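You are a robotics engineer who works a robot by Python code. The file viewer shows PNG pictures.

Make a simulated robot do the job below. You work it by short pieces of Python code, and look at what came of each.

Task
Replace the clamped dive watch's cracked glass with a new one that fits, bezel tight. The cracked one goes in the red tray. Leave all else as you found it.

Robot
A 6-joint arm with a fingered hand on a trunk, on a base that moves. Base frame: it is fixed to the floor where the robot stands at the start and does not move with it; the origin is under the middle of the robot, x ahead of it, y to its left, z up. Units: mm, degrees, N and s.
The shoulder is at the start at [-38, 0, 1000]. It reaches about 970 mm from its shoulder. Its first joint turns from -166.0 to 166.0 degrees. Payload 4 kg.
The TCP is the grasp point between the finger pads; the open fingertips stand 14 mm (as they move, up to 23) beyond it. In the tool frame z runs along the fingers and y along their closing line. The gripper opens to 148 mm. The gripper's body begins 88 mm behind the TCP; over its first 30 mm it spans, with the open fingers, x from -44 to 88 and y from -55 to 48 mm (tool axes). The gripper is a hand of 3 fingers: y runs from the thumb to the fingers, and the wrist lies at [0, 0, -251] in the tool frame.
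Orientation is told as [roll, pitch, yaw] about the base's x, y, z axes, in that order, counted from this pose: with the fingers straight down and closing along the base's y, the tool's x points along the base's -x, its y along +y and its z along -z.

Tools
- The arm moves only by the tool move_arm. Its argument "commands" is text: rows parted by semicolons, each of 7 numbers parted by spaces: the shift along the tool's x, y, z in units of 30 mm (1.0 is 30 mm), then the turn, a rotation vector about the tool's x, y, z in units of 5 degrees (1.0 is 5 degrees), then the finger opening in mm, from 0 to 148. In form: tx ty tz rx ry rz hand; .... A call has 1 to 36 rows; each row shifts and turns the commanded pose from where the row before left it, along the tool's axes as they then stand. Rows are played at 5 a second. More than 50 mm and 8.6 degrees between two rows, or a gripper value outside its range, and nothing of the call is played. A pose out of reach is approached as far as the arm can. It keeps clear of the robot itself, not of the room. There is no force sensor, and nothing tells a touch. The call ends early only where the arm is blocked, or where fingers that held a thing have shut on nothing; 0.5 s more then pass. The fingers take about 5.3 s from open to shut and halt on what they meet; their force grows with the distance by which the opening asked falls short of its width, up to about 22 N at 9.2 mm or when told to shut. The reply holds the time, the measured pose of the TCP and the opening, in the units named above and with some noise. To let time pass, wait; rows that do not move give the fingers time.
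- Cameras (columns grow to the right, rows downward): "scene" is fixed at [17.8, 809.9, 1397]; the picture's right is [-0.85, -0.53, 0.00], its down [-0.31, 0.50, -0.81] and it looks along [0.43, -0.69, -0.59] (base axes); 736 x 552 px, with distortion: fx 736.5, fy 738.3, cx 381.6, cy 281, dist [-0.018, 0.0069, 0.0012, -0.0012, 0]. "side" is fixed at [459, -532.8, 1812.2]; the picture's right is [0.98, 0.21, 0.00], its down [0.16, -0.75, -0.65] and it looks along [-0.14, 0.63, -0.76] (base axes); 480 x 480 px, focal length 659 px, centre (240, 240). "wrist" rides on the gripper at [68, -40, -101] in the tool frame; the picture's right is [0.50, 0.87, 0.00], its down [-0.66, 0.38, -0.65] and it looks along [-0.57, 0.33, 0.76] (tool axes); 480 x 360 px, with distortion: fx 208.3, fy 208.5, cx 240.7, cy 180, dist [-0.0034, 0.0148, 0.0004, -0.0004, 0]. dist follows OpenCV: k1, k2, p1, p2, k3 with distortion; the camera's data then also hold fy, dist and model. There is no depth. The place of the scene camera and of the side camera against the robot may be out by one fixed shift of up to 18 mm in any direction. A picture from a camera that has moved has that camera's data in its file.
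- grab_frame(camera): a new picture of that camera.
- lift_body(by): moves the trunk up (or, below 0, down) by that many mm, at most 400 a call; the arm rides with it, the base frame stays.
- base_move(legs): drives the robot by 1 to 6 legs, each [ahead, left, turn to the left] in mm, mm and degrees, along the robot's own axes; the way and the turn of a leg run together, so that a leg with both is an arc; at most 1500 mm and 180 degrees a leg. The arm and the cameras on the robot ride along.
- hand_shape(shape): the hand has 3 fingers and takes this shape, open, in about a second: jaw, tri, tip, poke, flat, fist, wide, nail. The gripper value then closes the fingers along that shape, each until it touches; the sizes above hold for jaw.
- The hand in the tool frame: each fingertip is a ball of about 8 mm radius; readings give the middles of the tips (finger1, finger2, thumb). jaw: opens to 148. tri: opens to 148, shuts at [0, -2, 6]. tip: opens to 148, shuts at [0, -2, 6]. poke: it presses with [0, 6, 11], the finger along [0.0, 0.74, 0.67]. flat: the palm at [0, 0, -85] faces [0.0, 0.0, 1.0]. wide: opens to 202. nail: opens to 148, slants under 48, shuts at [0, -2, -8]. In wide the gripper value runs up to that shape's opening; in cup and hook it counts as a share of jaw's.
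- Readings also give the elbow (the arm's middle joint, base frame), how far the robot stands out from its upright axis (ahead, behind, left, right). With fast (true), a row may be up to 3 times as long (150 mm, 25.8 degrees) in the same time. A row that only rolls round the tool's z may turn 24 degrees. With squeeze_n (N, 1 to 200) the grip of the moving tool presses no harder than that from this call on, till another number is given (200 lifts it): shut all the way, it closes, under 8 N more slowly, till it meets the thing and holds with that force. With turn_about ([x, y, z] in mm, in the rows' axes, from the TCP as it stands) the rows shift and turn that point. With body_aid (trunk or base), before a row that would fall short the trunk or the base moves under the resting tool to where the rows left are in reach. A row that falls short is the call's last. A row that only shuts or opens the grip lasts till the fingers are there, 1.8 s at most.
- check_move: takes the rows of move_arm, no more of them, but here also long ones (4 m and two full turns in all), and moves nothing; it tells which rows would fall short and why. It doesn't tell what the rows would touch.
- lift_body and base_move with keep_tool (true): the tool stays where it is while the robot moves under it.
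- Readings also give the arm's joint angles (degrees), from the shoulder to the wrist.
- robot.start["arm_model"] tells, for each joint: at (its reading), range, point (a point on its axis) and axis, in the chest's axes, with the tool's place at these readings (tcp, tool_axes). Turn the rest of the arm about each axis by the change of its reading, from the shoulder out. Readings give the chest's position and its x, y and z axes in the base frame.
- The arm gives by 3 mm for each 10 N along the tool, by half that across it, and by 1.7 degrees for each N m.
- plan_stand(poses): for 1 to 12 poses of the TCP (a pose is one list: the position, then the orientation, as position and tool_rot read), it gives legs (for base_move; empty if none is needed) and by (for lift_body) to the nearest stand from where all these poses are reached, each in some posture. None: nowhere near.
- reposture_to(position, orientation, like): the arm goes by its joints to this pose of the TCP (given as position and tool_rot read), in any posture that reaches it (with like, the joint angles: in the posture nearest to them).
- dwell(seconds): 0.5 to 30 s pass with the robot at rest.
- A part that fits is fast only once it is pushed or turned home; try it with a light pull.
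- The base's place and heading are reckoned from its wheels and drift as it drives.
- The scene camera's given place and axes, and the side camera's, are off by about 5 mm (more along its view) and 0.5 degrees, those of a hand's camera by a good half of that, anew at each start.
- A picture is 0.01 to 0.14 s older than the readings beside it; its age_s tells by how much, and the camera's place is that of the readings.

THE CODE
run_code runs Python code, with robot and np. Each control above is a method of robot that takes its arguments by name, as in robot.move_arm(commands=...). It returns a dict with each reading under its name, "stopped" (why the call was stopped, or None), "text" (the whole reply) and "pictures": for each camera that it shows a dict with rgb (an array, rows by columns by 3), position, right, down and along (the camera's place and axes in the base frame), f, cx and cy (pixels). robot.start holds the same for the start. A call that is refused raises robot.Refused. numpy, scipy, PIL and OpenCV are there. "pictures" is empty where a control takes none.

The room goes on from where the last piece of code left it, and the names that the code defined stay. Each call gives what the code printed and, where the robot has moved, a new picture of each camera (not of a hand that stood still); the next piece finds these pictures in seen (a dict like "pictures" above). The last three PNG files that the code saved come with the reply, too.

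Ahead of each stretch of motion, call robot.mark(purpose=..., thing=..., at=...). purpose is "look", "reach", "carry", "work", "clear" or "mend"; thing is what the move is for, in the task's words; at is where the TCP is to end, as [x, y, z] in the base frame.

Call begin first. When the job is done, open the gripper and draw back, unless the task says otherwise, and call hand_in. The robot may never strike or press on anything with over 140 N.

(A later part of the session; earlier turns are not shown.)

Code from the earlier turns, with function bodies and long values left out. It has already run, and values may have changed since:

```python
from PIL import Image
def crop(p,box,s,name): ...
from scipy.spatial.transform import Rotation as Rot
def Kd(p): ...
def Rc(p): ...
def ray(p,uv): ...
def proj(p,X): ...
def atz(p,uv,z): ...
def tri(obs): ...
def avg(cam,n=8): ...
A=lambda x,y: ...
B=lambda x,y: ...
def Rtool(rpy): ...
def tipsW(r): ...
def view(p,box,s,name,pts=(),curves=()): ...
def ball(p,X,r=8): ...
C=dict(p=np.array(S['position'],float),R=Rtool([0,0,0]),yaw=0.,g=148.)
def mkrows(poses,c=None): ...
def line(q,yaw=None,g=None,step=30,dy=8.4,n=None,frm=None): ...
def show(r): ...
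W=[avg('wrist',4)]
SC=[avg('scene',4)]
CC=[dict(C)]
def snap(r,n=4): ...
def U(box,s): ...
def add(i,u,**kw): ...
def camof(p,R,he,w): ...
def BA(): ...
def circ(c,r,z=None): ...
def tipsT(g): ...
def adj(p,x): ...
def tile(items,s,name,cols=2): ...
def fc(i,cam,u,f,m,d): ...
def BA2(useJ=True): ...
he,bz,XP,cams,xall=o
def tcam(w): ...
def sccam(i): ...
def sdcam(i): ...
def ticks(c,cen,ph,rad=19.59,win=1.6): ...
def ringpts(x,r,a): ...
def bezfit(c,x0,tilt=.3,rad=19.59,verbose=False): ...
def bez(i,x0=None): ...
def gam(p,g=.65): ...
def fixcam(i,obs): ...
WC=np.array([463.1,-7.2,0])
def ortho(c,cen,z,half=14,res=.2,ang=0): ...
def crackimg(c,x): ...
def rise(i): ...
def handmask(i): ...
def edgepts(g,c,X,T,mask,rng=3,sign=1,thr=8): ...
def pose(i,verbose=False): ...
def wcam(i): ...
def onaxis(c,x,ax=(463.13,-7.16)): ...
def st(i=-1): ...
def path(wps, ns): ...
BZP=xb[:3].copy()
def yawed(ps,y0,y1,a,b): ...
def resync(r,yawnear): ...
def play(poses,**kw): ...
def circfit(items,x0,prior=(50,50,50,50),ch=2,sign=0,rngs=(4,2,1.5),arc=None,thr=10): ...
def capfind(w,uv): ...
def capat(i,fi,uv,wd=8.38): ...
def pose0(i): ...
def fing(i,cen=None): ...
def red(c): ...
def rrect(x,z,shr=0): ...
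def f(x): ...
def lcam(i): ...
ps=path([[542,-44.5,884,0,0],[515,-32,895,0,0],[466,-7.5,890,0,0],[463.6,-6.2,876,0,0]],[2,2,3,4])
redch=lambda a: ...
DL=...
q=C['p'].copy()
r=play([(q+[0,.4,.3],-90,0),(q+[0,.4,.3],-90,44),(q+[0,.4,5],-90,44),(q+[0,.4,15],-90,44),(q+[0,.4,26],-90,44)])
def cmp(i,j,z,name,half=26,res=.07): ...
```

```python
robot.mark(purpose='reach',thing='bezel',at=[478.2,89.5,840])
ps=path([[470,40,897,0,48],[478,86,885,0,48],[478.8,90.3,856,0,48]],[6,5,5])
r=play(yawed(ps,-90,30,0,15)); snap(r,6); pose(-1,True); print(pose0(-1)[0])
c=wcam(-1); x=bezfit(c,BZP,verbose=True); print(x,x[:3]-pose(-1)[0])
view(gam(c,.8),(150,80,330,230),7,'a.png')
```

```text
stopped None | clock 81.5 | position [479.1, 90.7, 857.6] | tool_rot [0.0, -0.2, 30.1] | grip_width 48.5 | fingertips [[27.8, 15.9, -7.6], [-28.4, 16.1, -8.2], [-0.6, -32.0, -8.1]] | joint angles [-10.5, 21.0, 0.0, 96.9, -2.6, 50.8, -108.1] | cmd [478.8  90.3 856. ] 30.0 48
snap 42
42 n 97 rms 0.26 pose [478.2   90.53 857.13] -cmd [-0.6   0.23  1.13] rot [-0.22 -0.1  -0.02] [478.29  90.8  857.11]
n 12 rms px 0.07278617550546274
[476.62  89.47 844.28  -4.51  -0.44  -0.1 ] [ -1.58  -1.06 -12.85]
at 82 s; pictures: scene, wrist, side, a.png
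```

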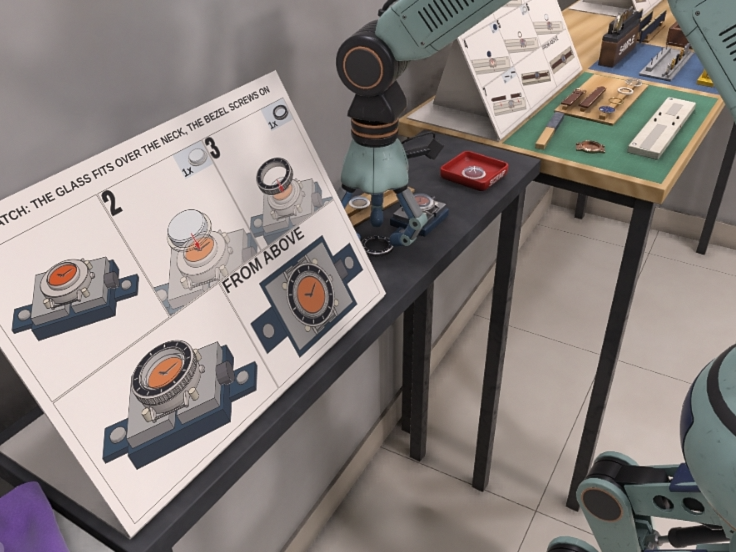

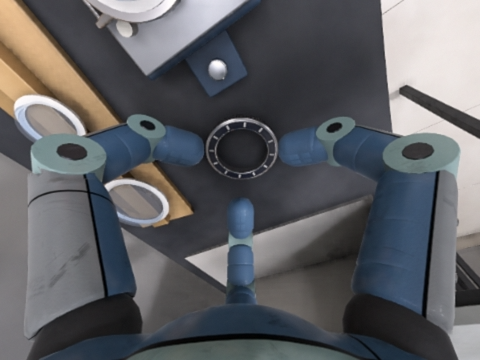

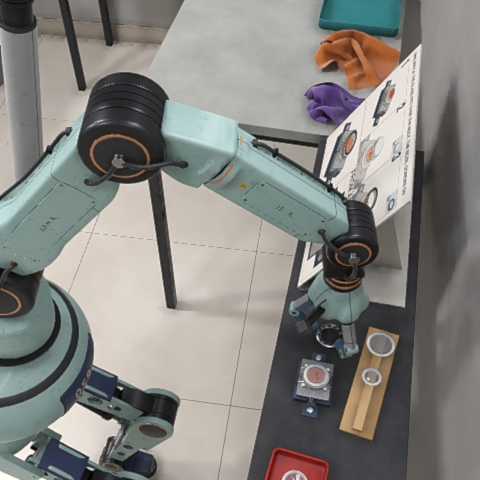

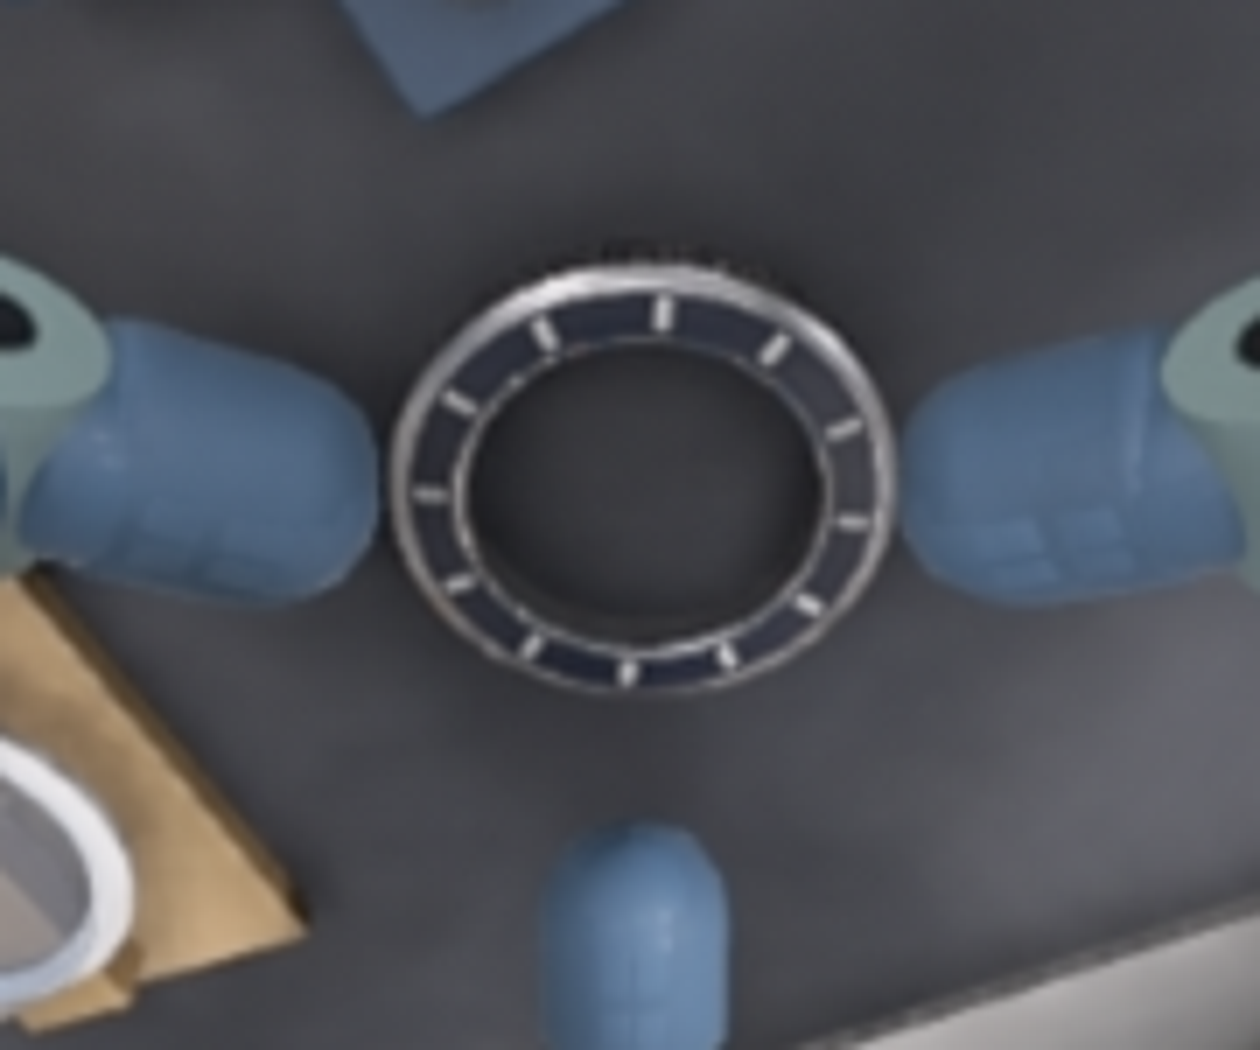

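```python
def inhand(i=-1,z=4.7):
    R=pose(i)[1]; c=camof(np.zeros(3),R,he,W[i]); x=bezfit(c,[0,0,z],tilt=5,verbose=True); print('bezel rel to tool',x); return x
q=C['p']+[-1.5,-1.0,-18.0]
r=play(path([[q[0],q[1],q[2]+6,30,48],[*q,30,48]],[2,3])); snap(r,3); pose(-1,True); x=inhand()
if np.hypot(x[0],x[1])<1.3 and x[2]>3.5:
    r=play([(q,30,0)],squeeze_n=5); snap(r,3); inhand()
    robot.mark(purpose='carry',thing='bezel onto the watch',at=[463.1,-7.2,872])
    r=play(line(q+[0,0,10],n=3)); snap(r,6); pose(-1,True); inhand()
tile([(gam(W[-2],.8),(170,110,310,230)),(gam(W[-1],.8),(170,110,310,230))],6,'a.png')
```

```text
stopped None | clock 82.7 | position [476.9, 88.4, 841.0] | tool_rot [0.0, 0.0, 30.0] | grip_width 48.4 | fingertips [[27.8, 15.9, -7.6], [-28.4, 16.1, -8.2], [-0.6, -32.0, -8.1]] | joint angles [-10.4, 22.4, 0.0, 98.1, -2.7, 48.3, -108.1] | cmd [477.3  89.3 838. ] 30.0 48
snap 43
43 n 75 rms 0.24 pose [476.25  89.29 840.12] -cmd [-1.05 -0.01  2.12] rot [-0.35 -0.15 -0.25] n 12 rms px 0.06451468191946869
bezel rel to tool [-0.17  0.09  4.64 -4.67 -0.32 -0.19]
stopped None | clock 83.6 | position [477.1, 88.2, 840.8] | tool_rot [0.0, 0.0, 30.0] | grip_width 41.7 | fingertips [[24.6, 13.9, -9.0], [-25.0, 14.4, -9.3], [0.0, -28.5, -8.6]] | joint angles [-10.4, 22.4, 0.0, 98.0, -2.7, 48.4, -108.1] | cmd [477.3  89.3 838. ] 30 0
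snap 44
n 12 rms px 0.19071802527395385
bezel rel to tool [-0.58  0.77  4.92 -4.41 -0.44 -0.05]
stopped None | clock 84.5 | position [477.8, 89.4, 848.3] | tool_rot [0.0, 0.0, 30.0] | grip_width 40.1 | fingertips [[24.6, 13.7, -9.2], [-24.0, 14.0, -8.5], [0.0, -26.1, -8.2]] | joint angles [-10.4, 21.5, 0.0, 97.8, -2.6, 49.5, -108.1] | cmd [477.3  89.3 848. ] 30.0 0
snap 45
45 n 92 rms 0.21 pose [476.45  89.4  848.57] -cmd [-0.85  0.1   0.57] rot [-0.32 -0.2  -0.21] n 11 rms px 0.18649026717980072
bezel rel to tool [-0.45  1.24  1.2  -4.39 -1.36 -1.03]
at 85 s; pictures: scene, wrist, side, a.png
```

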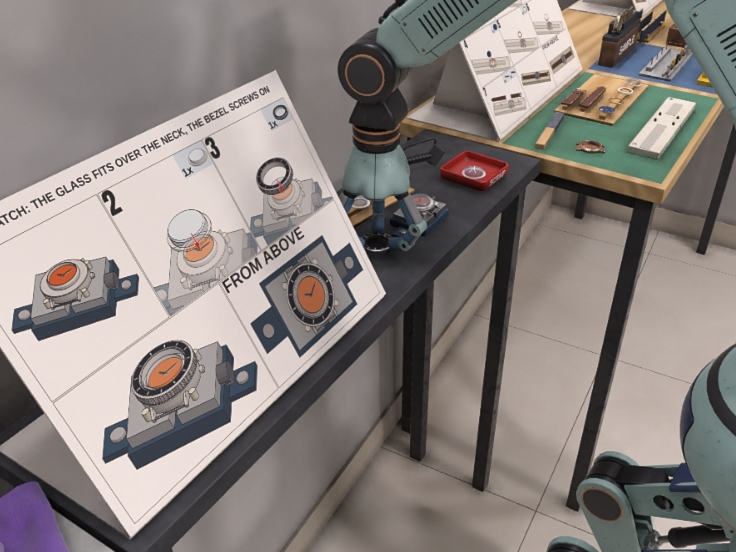

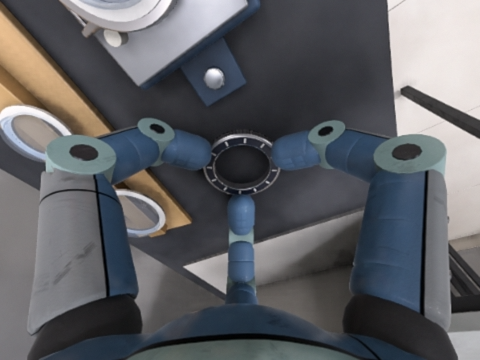

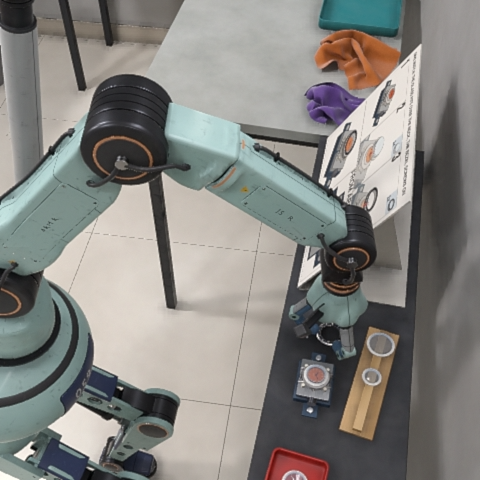

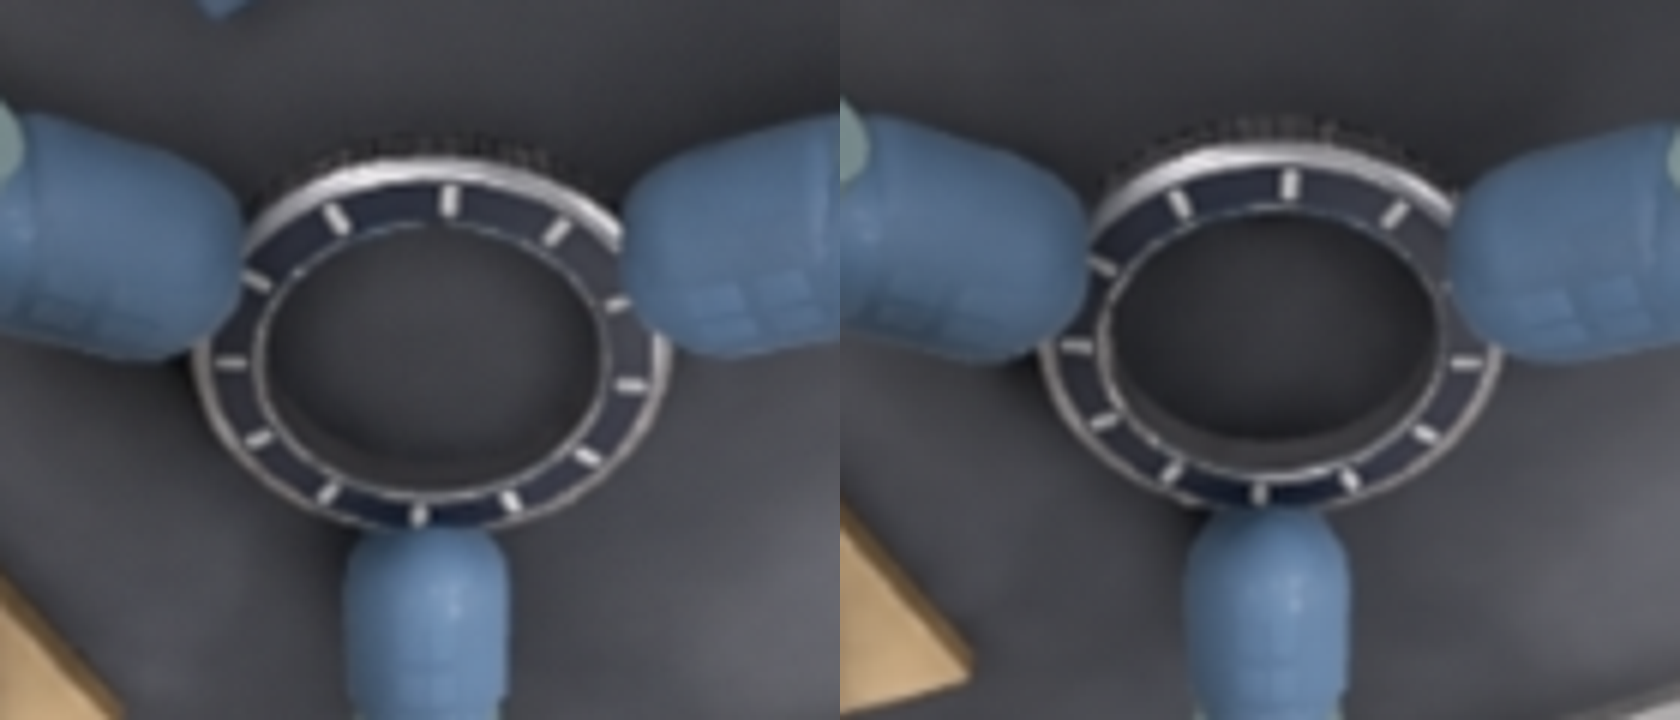

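```python
r=robot.dwell(seconds=1.0); show(r); snap(r,6); inhand(z=1.2); inhand(-2,z=1.2)
tile([(gam(W[-2],.8),(170,110,310,230)),(gam(W[-1],.8),(170,110,310,230))],6,'a.png')
view(gam(SC[-1],.6),(340,195,440,275),12,'b.png')
```

```text
stopped None | clock 85.5 | position [477.9, 89.4, 848.2] | tool_rot [0.0, 0.0, 30.0] | grip_width 40.1 | fingertips [[24.6, 13.7, -9.2], [-24.0, 14.0, -8.5], [0.0, -26.1, -8.2]] | joint angles [-10.4, 21.6, 0.0, 97.7, -2.6, 49.5, -108.1] | cmd [477.3  89.3 848. ] 30.0 0
snap 46
n 11 rms px 0.18697172681075572
bezel rel to tool [-0.45  1.24  1.21 -4.39 -1.35 -0.97]
n 11 rms px 0.18649027441289398
bezel rel to tool [-0.45  1.24  1.2  -4.39 -1.36 -1.03]
at 86 s; pictures: scene, wrist, side, a.png, b.png
```

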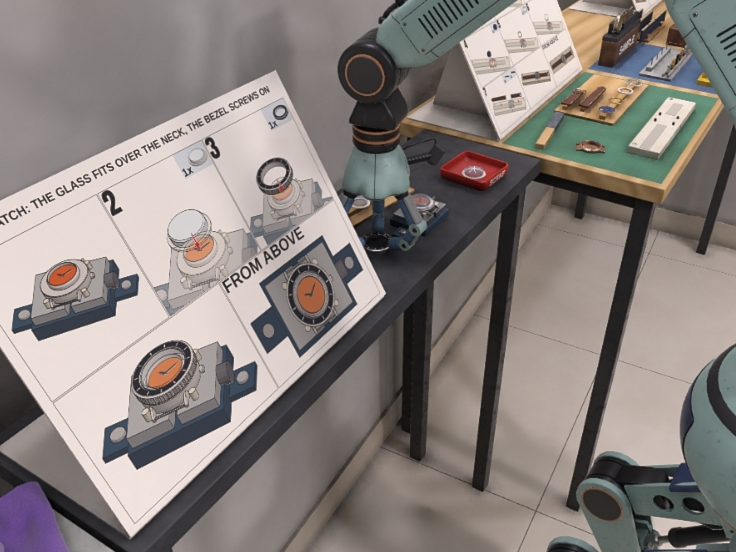

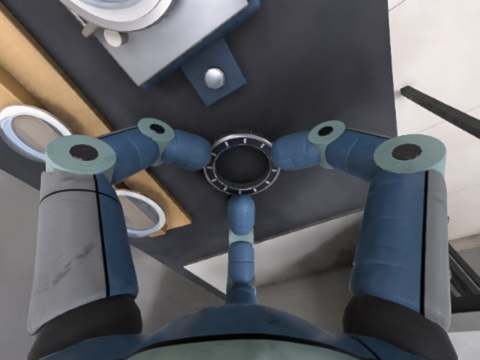

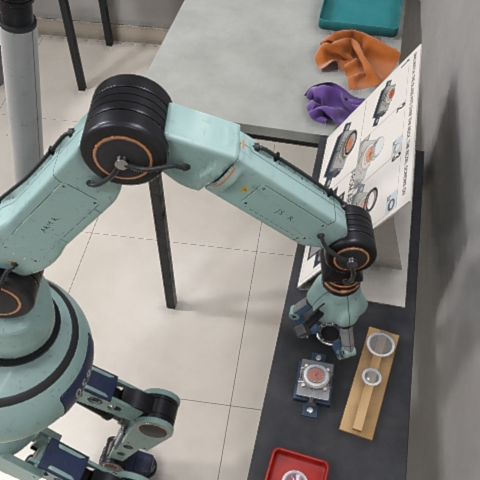

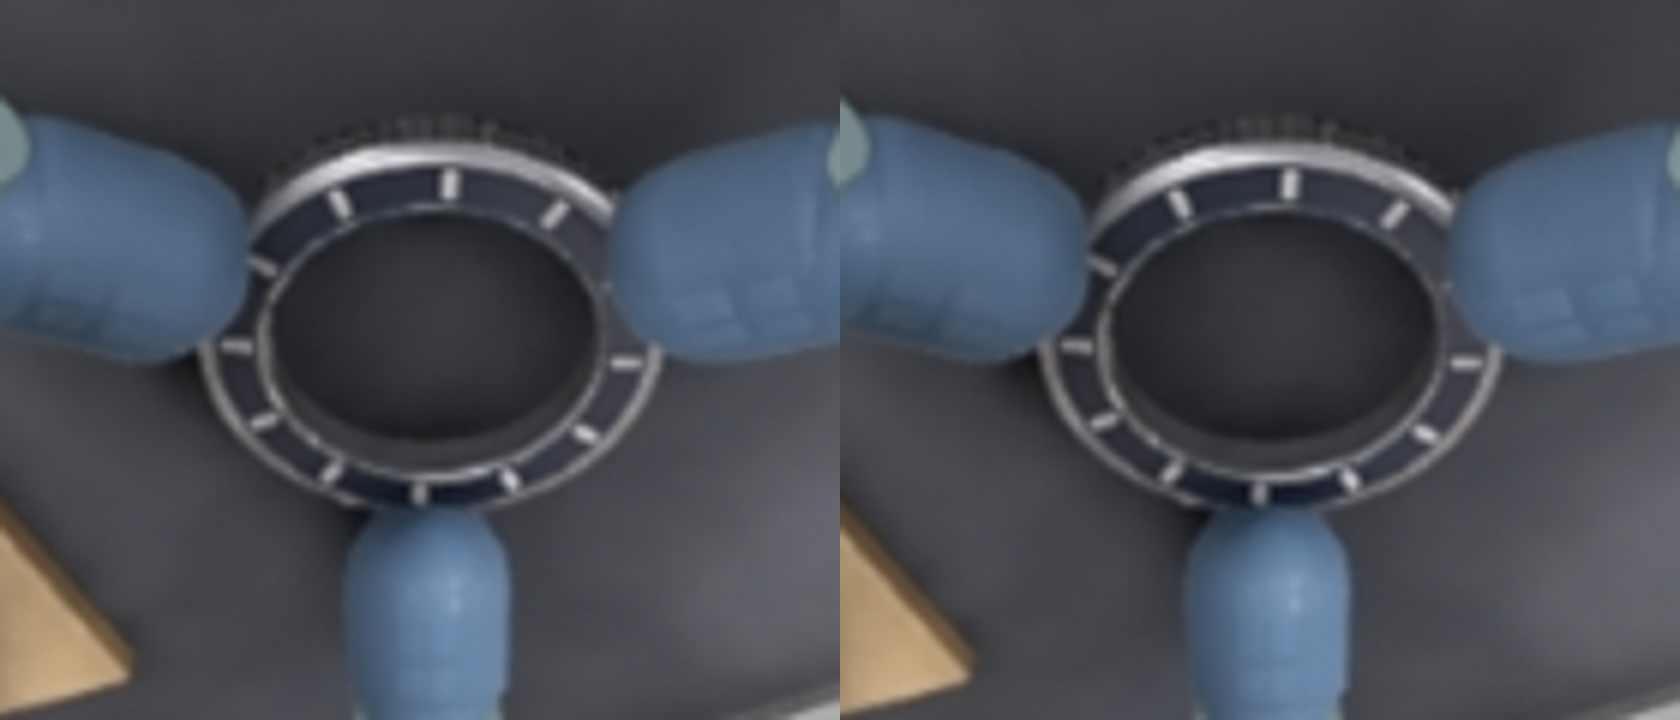

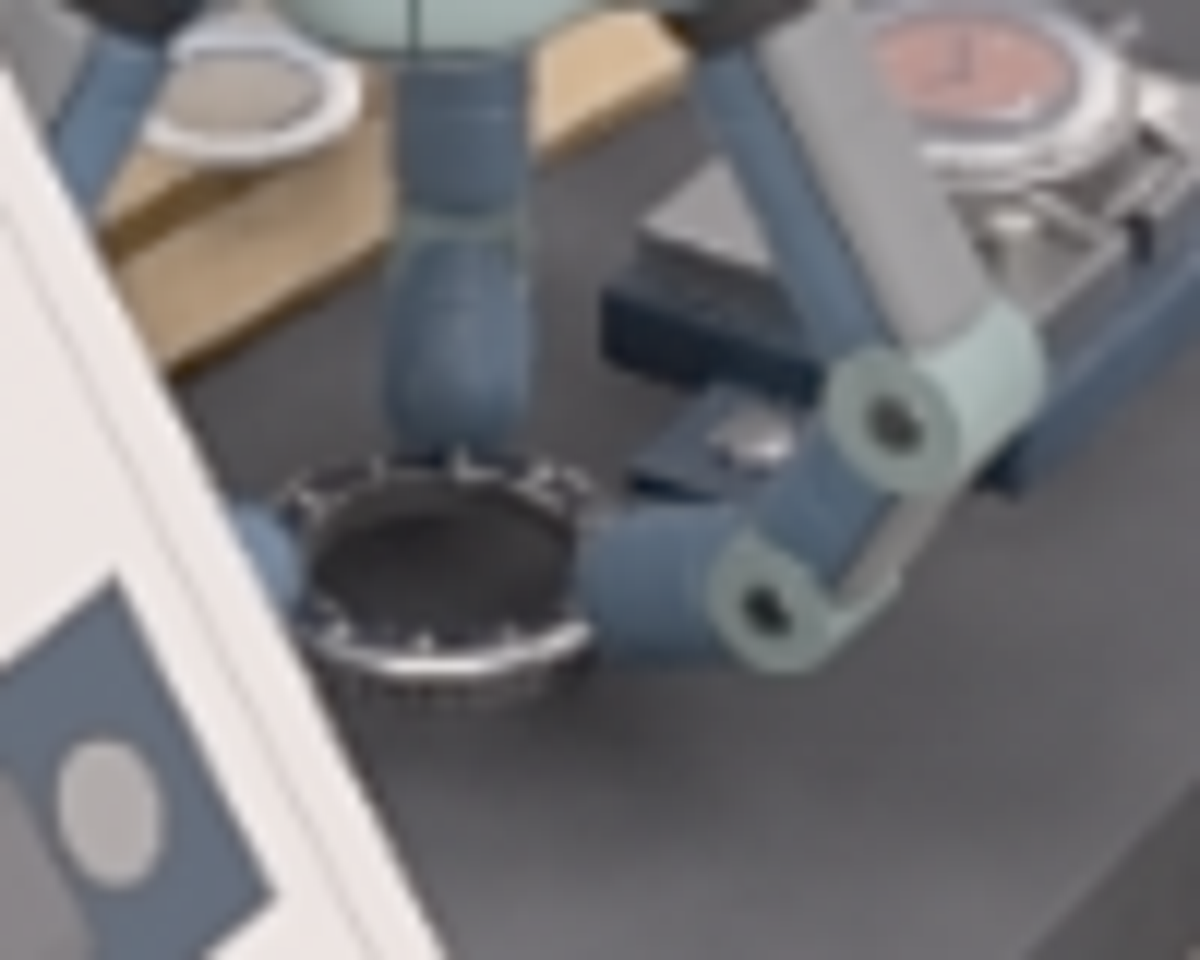

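```python
ps=path([[477,88,880,0,0],[472,50,894,0,0],[465.5,-4,893,0,0],[465.1,-7.1,883.5,0,0]],[4,3,4,4])
r=play(yawed(ps,30,78,5,13)); snap(r,8); pose(-1,True); print(pose0(-1)[0]); x=inhand(z=1.2); print(pose(-1)[0]+x[:3])
c=wcam(-1); d=circfit([(c,None)],DL,prior=(2,2,.01,.01),ch=redch,sign=1,rngs=(1.5,1),thr=5)
view(gam(c,.9),(185,110,295,210),11,'a.png',[],[circ(DL,DL[3])])
view(gam(SC[-1],.8),(380,165,460,240),12,'b.png')
```

```text
stopped None | clock 88.8 | position [465.0, -6.8, 884.5] | tool_rot [0.0, -0.4, 78.0] | grip_width 39.9 | fingertips [[24.6, 13.7, -9.2], [-23.8, 13.0, -7.6], [0.0, -26.1, -8.2]] | joint angles [1.0, 15.9, 0.0, 100.5, 0.6, 52.2, -169.4] | cmd [465.1  -7.1 883.5] 78.0 0
snap 47
47 n 145 rms 0.39 pose [464.38  -7.99 883.33] -cmd [-0.72 -0.89 -0.17] rot [0.3  0.11 0.26] [463.95  -7.54 884.24]
n 11 rms px 0.13088738093276558
bezel rel to tool [ -1.01   0.51   1.13 -16.48  -0.33  -1.33]
[463.37  -7.48 884.46]
fit [463.28  -6.31 872.01  13.1 ] n 39 rms 0.15
at 89 s; pictures: scene, wrist, side, a.png, b.png
```

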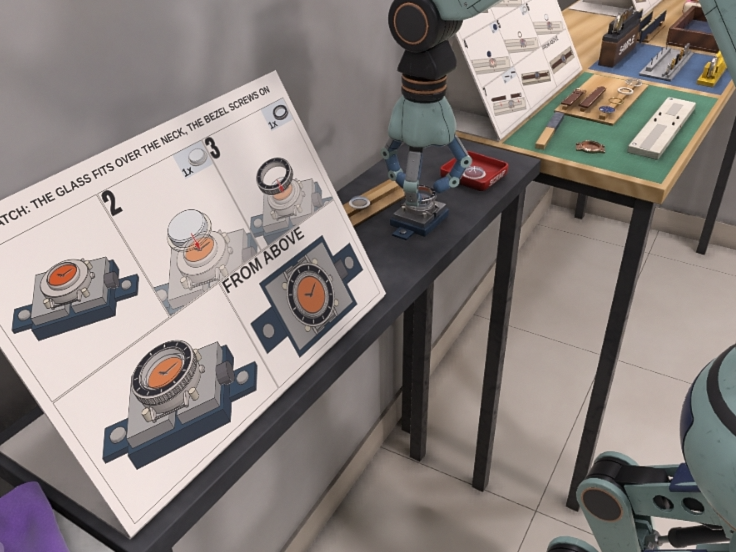

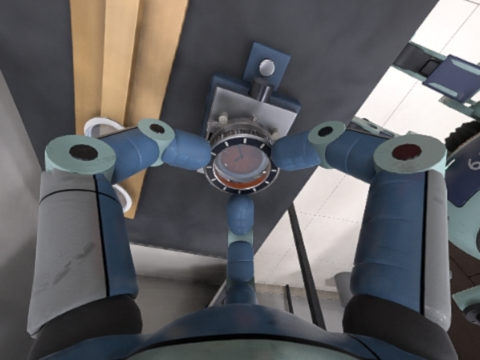

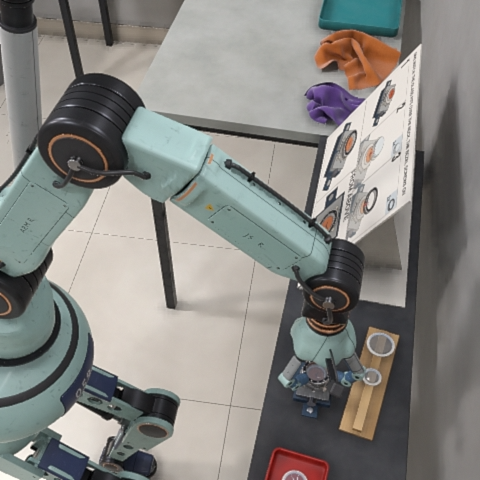

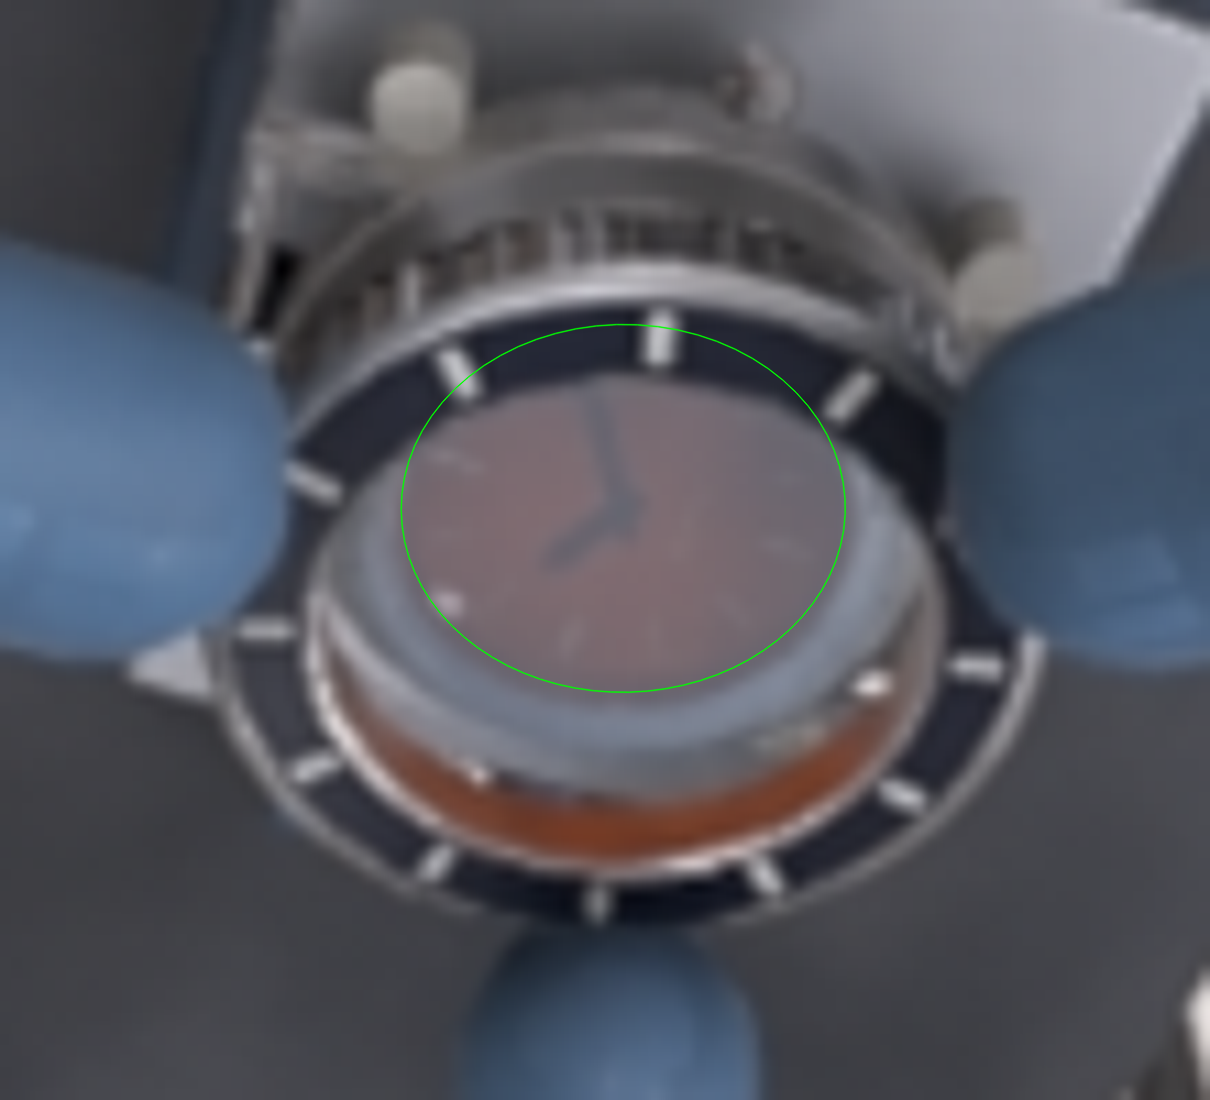

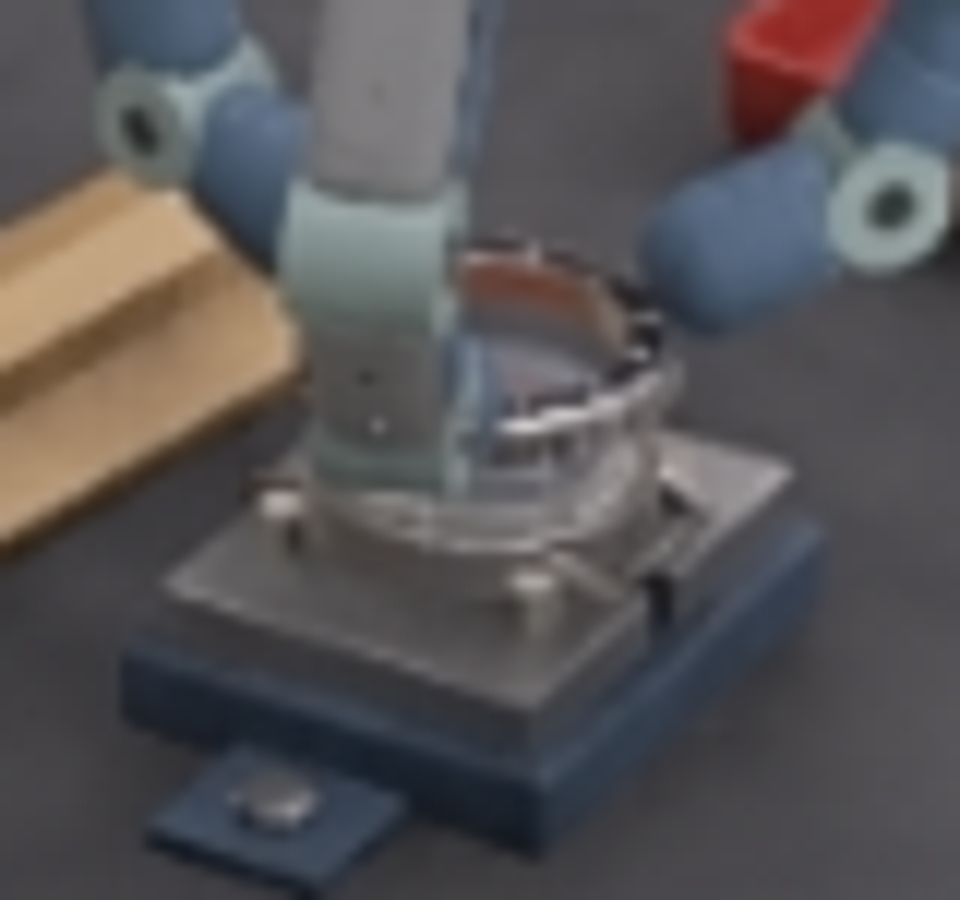

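```python
def st(i=-1,z=1.2):
    pose(i,True); x=inhand(i,z); w=pose(i)[0]+x[:3]; print('bezel',w,'on axis',onaxis(wcam(i),w),'phase %.1f'%(x[3]%30)); return x
q=C['p']+[-.1,.6,0]
r=play([(np.array([q[0],q[1],z]),78,0) for z in (882,880.5,879,877.5,876,874.6,873.3)]); snap(r,6); st()
tile([(W[15],(170,100,310,230)),(W[-1],(170,100,310,230))],6,'a.png')
tile([(gam(SC[15]),(380,165,460,240)),(gam(SC[-1]),(380,165,460,240))],10,'b.png')
```

```text
stopped None | clock 90.7 | position [464.7, -6.2, 875.5] | tool_rot [-0.1, -0.4, 77.9] | grip_width 40.2 | fingertips [[24.6, 13.7, -9.2], [-23.6, 14.5, -9.1], [0.7, -27.6, -8.8]] | joint angles [0.9, 16.6, 0.0, 100.8, 0.6, 51.1, -169.1] | cmd [465.   -6.5 873.3] 78 0
snap 48
48 n 141 rms 0.47 pose [465.06  -7.29 875.83] -cmd [ 0.06 -0.79  2.53] rot [0.21 0.09 0.16] n 11 rms px 0.1617031586537064
bezel rel to tool [-1.8   0.34  0.36 13.42  0.26  0.02]
bezel [463.26  -6.95 876.2 ] on axis [463.31  -7.1  876.4 ] phase 13.4
at 91 s; pictures: scene, wrist, side, a.png, b.png
```

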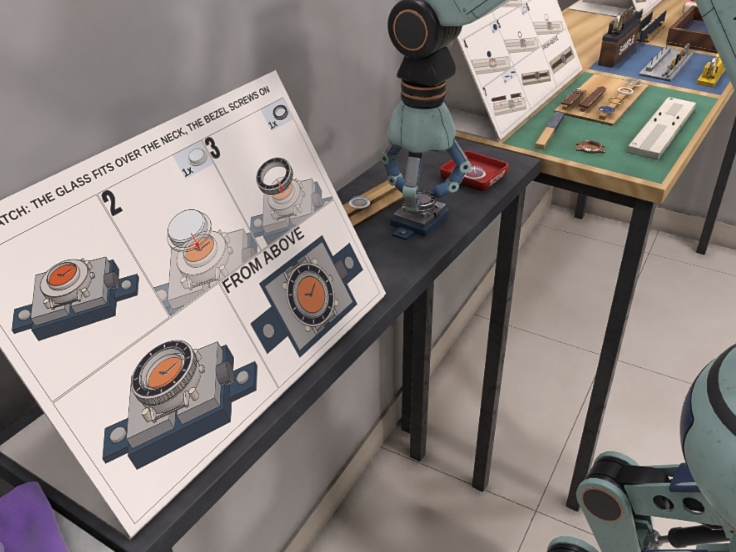

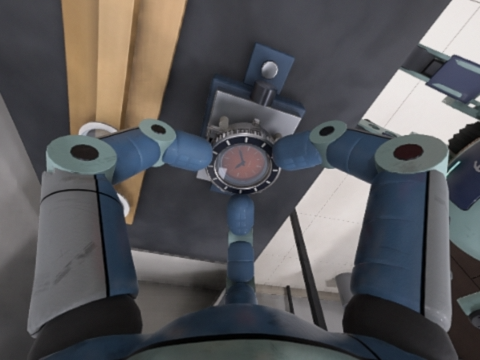

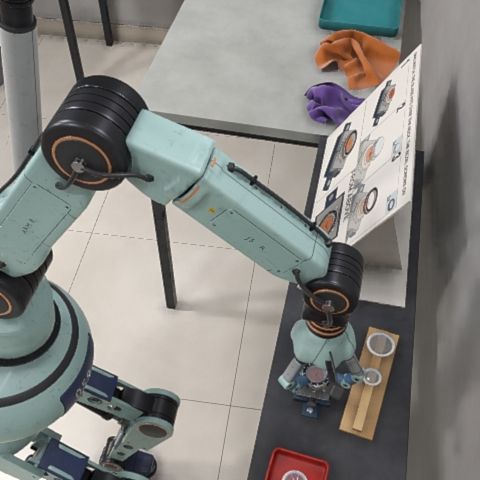

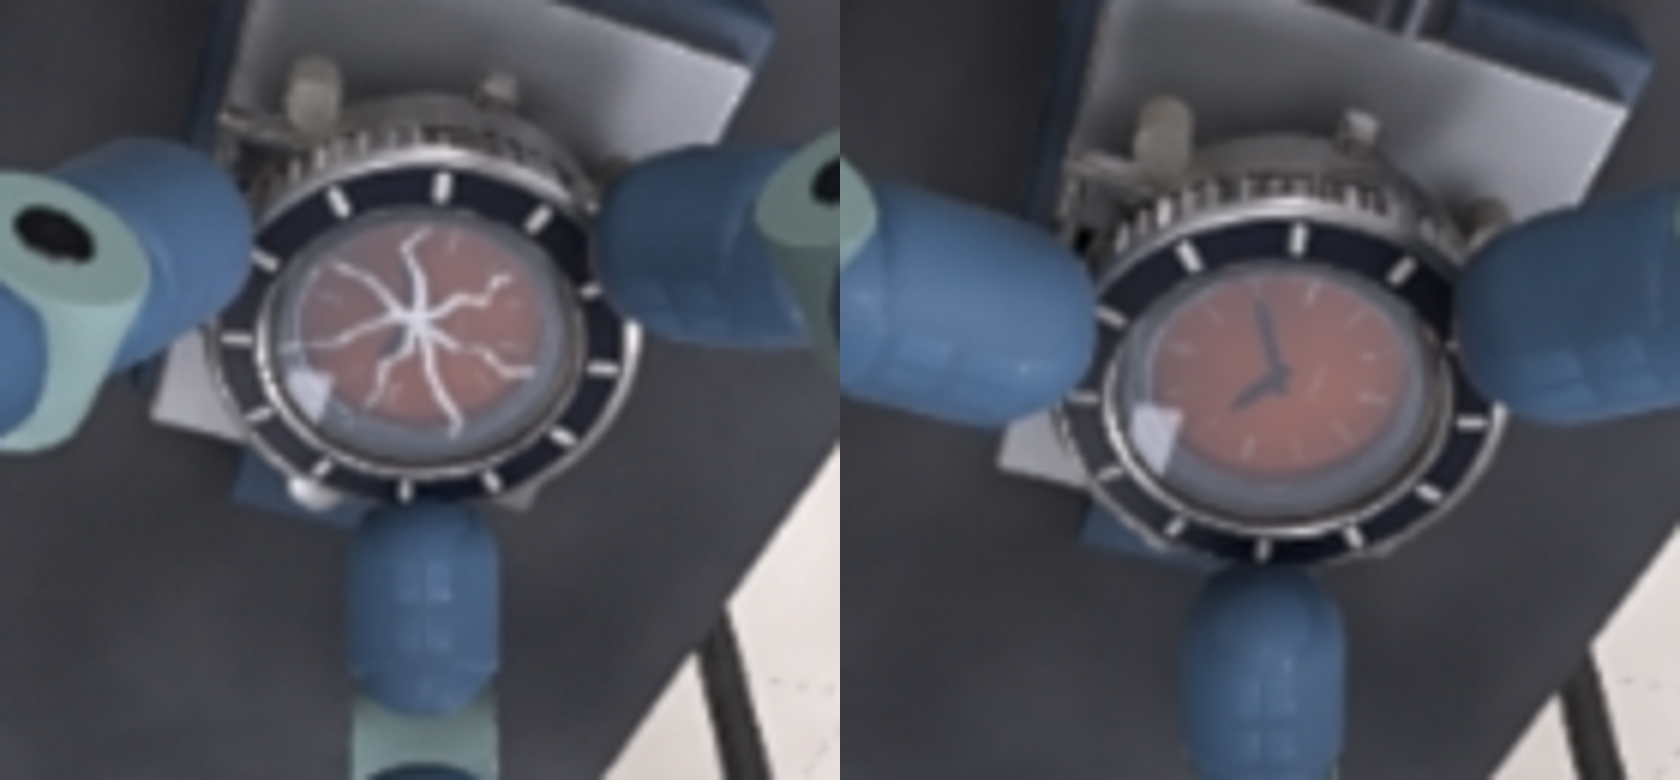

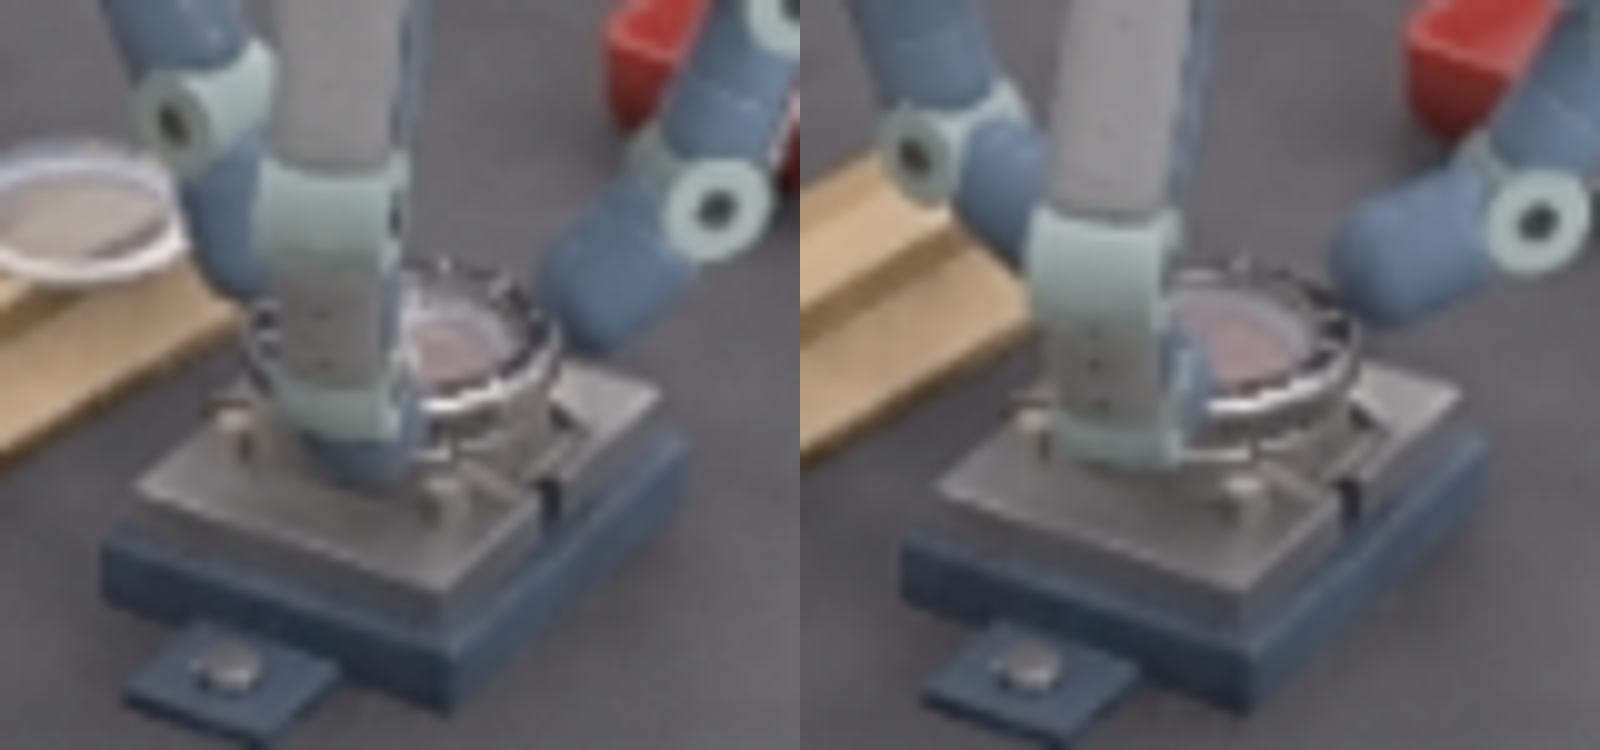

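```python
robot.mark(purpose='work',thing='bezel: screw on',at=[463.1,-7.2,874.5])
AX=np.array([463.55,-6.45]); off=np.array([-1.1,.45,0])
def screw(y1,z1,g,dy=14):
    ps=line([0,0,z1],y1,g,step=1e5,dy=dy,frm=([0,0,C['p'][2]],C['yaw'],g))
    return [(np.r_[AX,p[2]]-Rot.from_euler('z',y-78,degrees=True).apply(off),y,g) for p,y,g in ps]
r=play(screw(70,873.2,0)+screw(-42,872.8,0,dy=13.4)[0:]); snap(r,4); st(z=.4); fing(-1)
tile([(W[14],(170,100,310,230)),(W[-1],(170,100,310,230))],6,'a.png')
```

```text
stopped None | clock 93.1 | position [462.7, -7.5, 875.7] | tool_rot [0.1, -0.1, -41.7] | grip_width 41.1 | fingertips [[24.6, 13.7, -9.2], [-23.6, 14.5, -9.1], [0.7, -27.6, -8.8]] | joint angles [1.0, 16.4, 0.0, 101.3, 0.5, 50.8, -49.6] | cmd [462.61  -7.18 872.8 ] -42.0 0
snap 49
49 n 183 rms 0.31 pose [462.46  -8.96 874.77] -cmd [-0.15 -1.78  1.97] rot [ 0.34 -0.2   0.74] n 12 rms px 0.44322890823906647
bezel rel to tool [  1.5    1.46   0.72 -14.58  -0.08  -0.35]
bezel [463.96  -7.5  875.49] on axis [463.1   -7.35 876.61] phase 15.4

tips ang [ 112.3   -13.67 -131.28] r [26.7  27.41 29.4 ] z [884.09 883.93 883.38] side [-0.44 -0.76  0.7 ]
at 93 s; pictures: scene, wrist, side, a.png
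```

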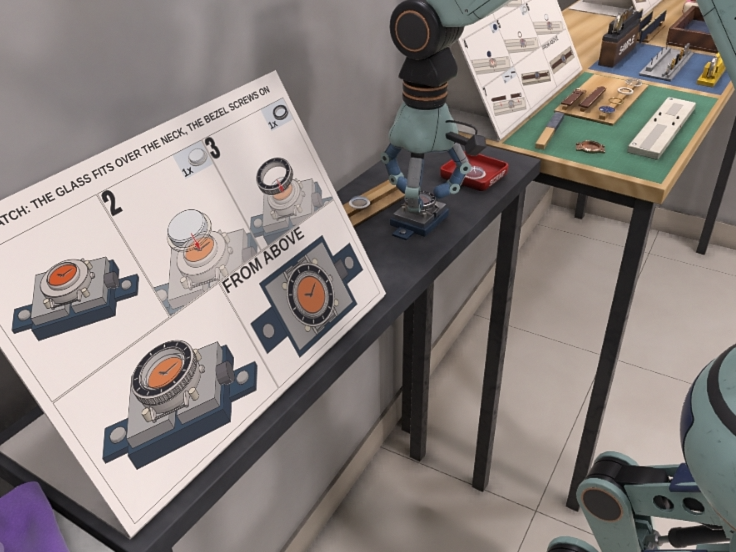

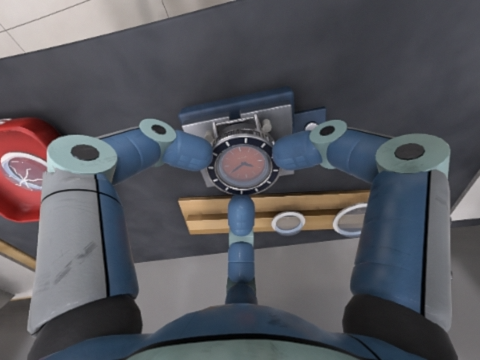

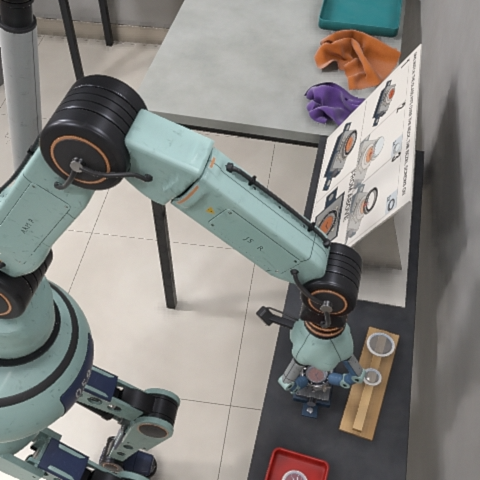

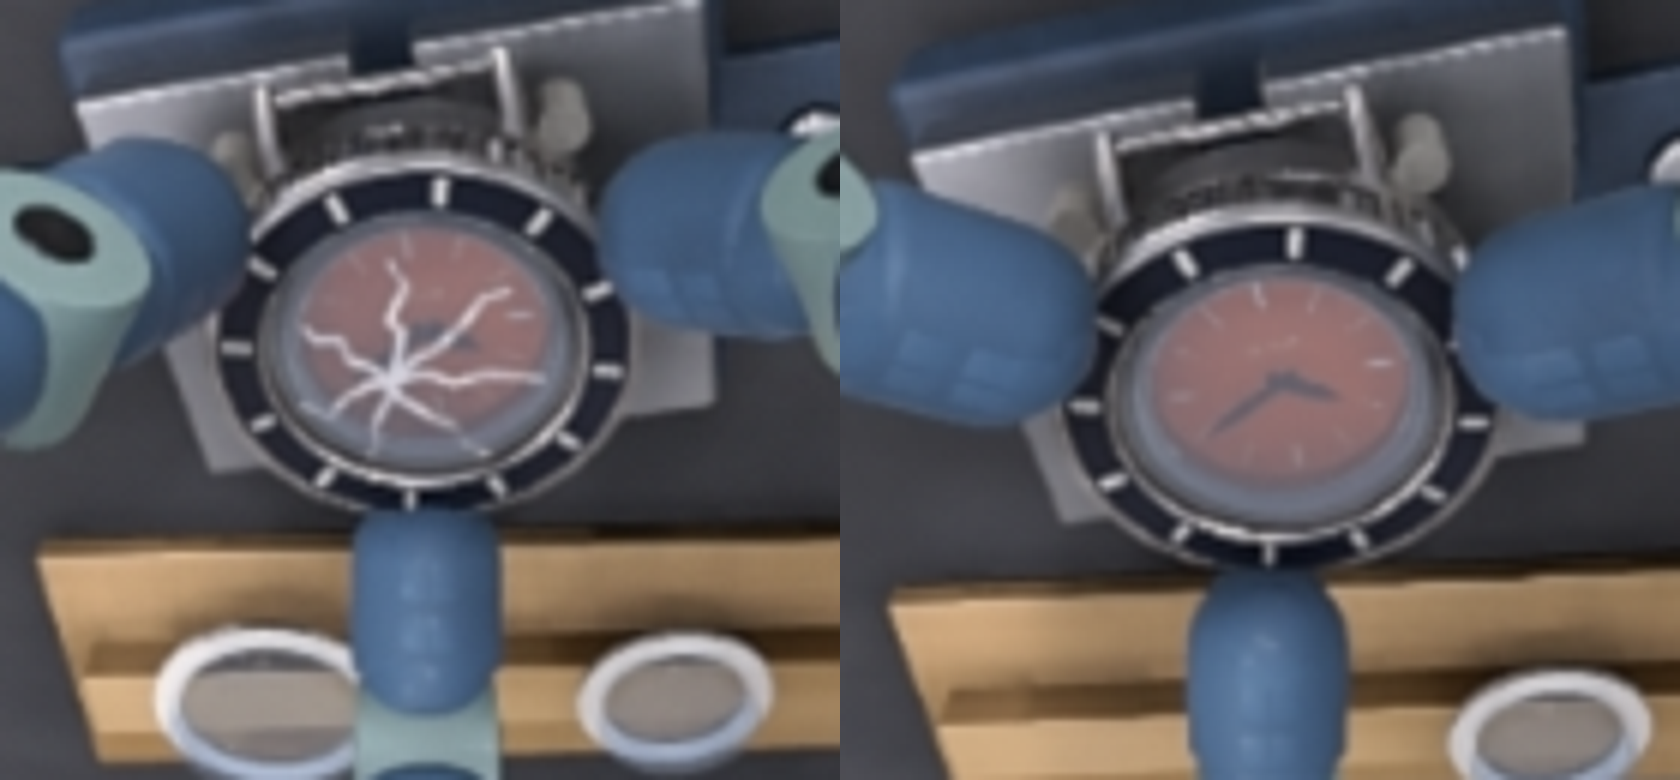

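```python
off=np.array([-1.5,.4,0]); AX=np.array([463.55,-6.2])
r=play(screw(-255,872.2,0,dy=14.5)); snap(r,6); st(z=.6); fing(-1)
tile([(W[12],(170,100,310,230)),(W[-1],(170,100,310,230))],6,'a.png')
def dialrise(i,z):
    c=wcam(i); x=bezfit(c,np.r_[463.1,-7.2,z]); import io,contextlib
    with contextlib.redirect_stdout(io.StringIO()): d=circfit([(c,None)],DL,prior=(2,2,.01,1),ch=redch,sign=1,rngs=(2,1.2),thr=4)
    b=atz(c,proj(c,x[:3])[0],874.6); v=c['position']-x[:3]; e=v[:2]/np.linalg.norm(v[:2]); dd=d[:2]-b[:2]
    print(i,'yaw',CC[i]['yaw'],'rise vs dial %.2f side %.2f'%(dd@e*v[2]/np.linalg.norm(v[:2]),-dd[0]*e[1]+dd[1]*e[0]),'z %.2f'%onaxis(c,x)[2])
for i in (2,3,4,12,16,-1,11,15,48,14,49): dialrise(i,875.5)
```

```text
stopped None | clock 96.5 | position [465.5, -5.3, 875.4] | tool_rot [-0.1, 0.0, 105.2] | grip_width 40.4 | fingertips [[24.2, 14.7, -9.4], [-24.8, 14.0, -8.6], [0.7, -27.6, -8.8]] | joint angles [0.8, 16.8, 0.0, 100.8, 0.2, 51.0, 163.9] | cmd [465.07  -5.88 872.2 ] -255.0 0
snap 50
50 n 162 rms 0.37 pose [465.78  -7.16 876.18] -cmd [ 0.71 -1.29  3.98] rot [-0.19  1.02  0.56] n 11 rms px 0.21392954320732913
bezel rel to tool [ -1.9   -0.29   1.27 -18.86  -0.14   1.  ]
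bezel [463.88  -7.45 877.45] on axis [463.32  -6.95 876.51] phase 11.1

tips ang [-100.05  130.58   12.93] r [27.61 26.6  30.38] z [885.81 885.06 884.47] side [0.63 0.28 0.7 ]
2 yaw -255.0 rise vs dial 0.59 side 0.10 z 874.27
3 yaw -255.0 rise vs dial 0.52 side 0.03 z 874.49
4 yaw -255 rise vs dial 0.25 side 0.07 z 874.83
12 yaw -255 rise vs dial 0.87 side 0.15 z 875.33
16 yaw -255 rise vs dial 1.56 side 0.11 z 875.91
-1 yaw -255.0 rise vs dial 1.15 side 0.08 z 876.51
11 yaw 78.0 rise vs dial 1.08 side 0.01 z 875.19
15 yaw 78.0 rise vs dial 1.78 side 0.03 z 875.93
48 yaw 78 rise vs dial 2.39 side -0.00 z 876.40
14 yaw -40.0 rise vs dial 1.13 side -0.01 z 876.34
49 yaw -42.0 rise vs dial 1.41 side 0.04 z 876.60
at 96 s; pictures: scene, wrist, side, a.png
```

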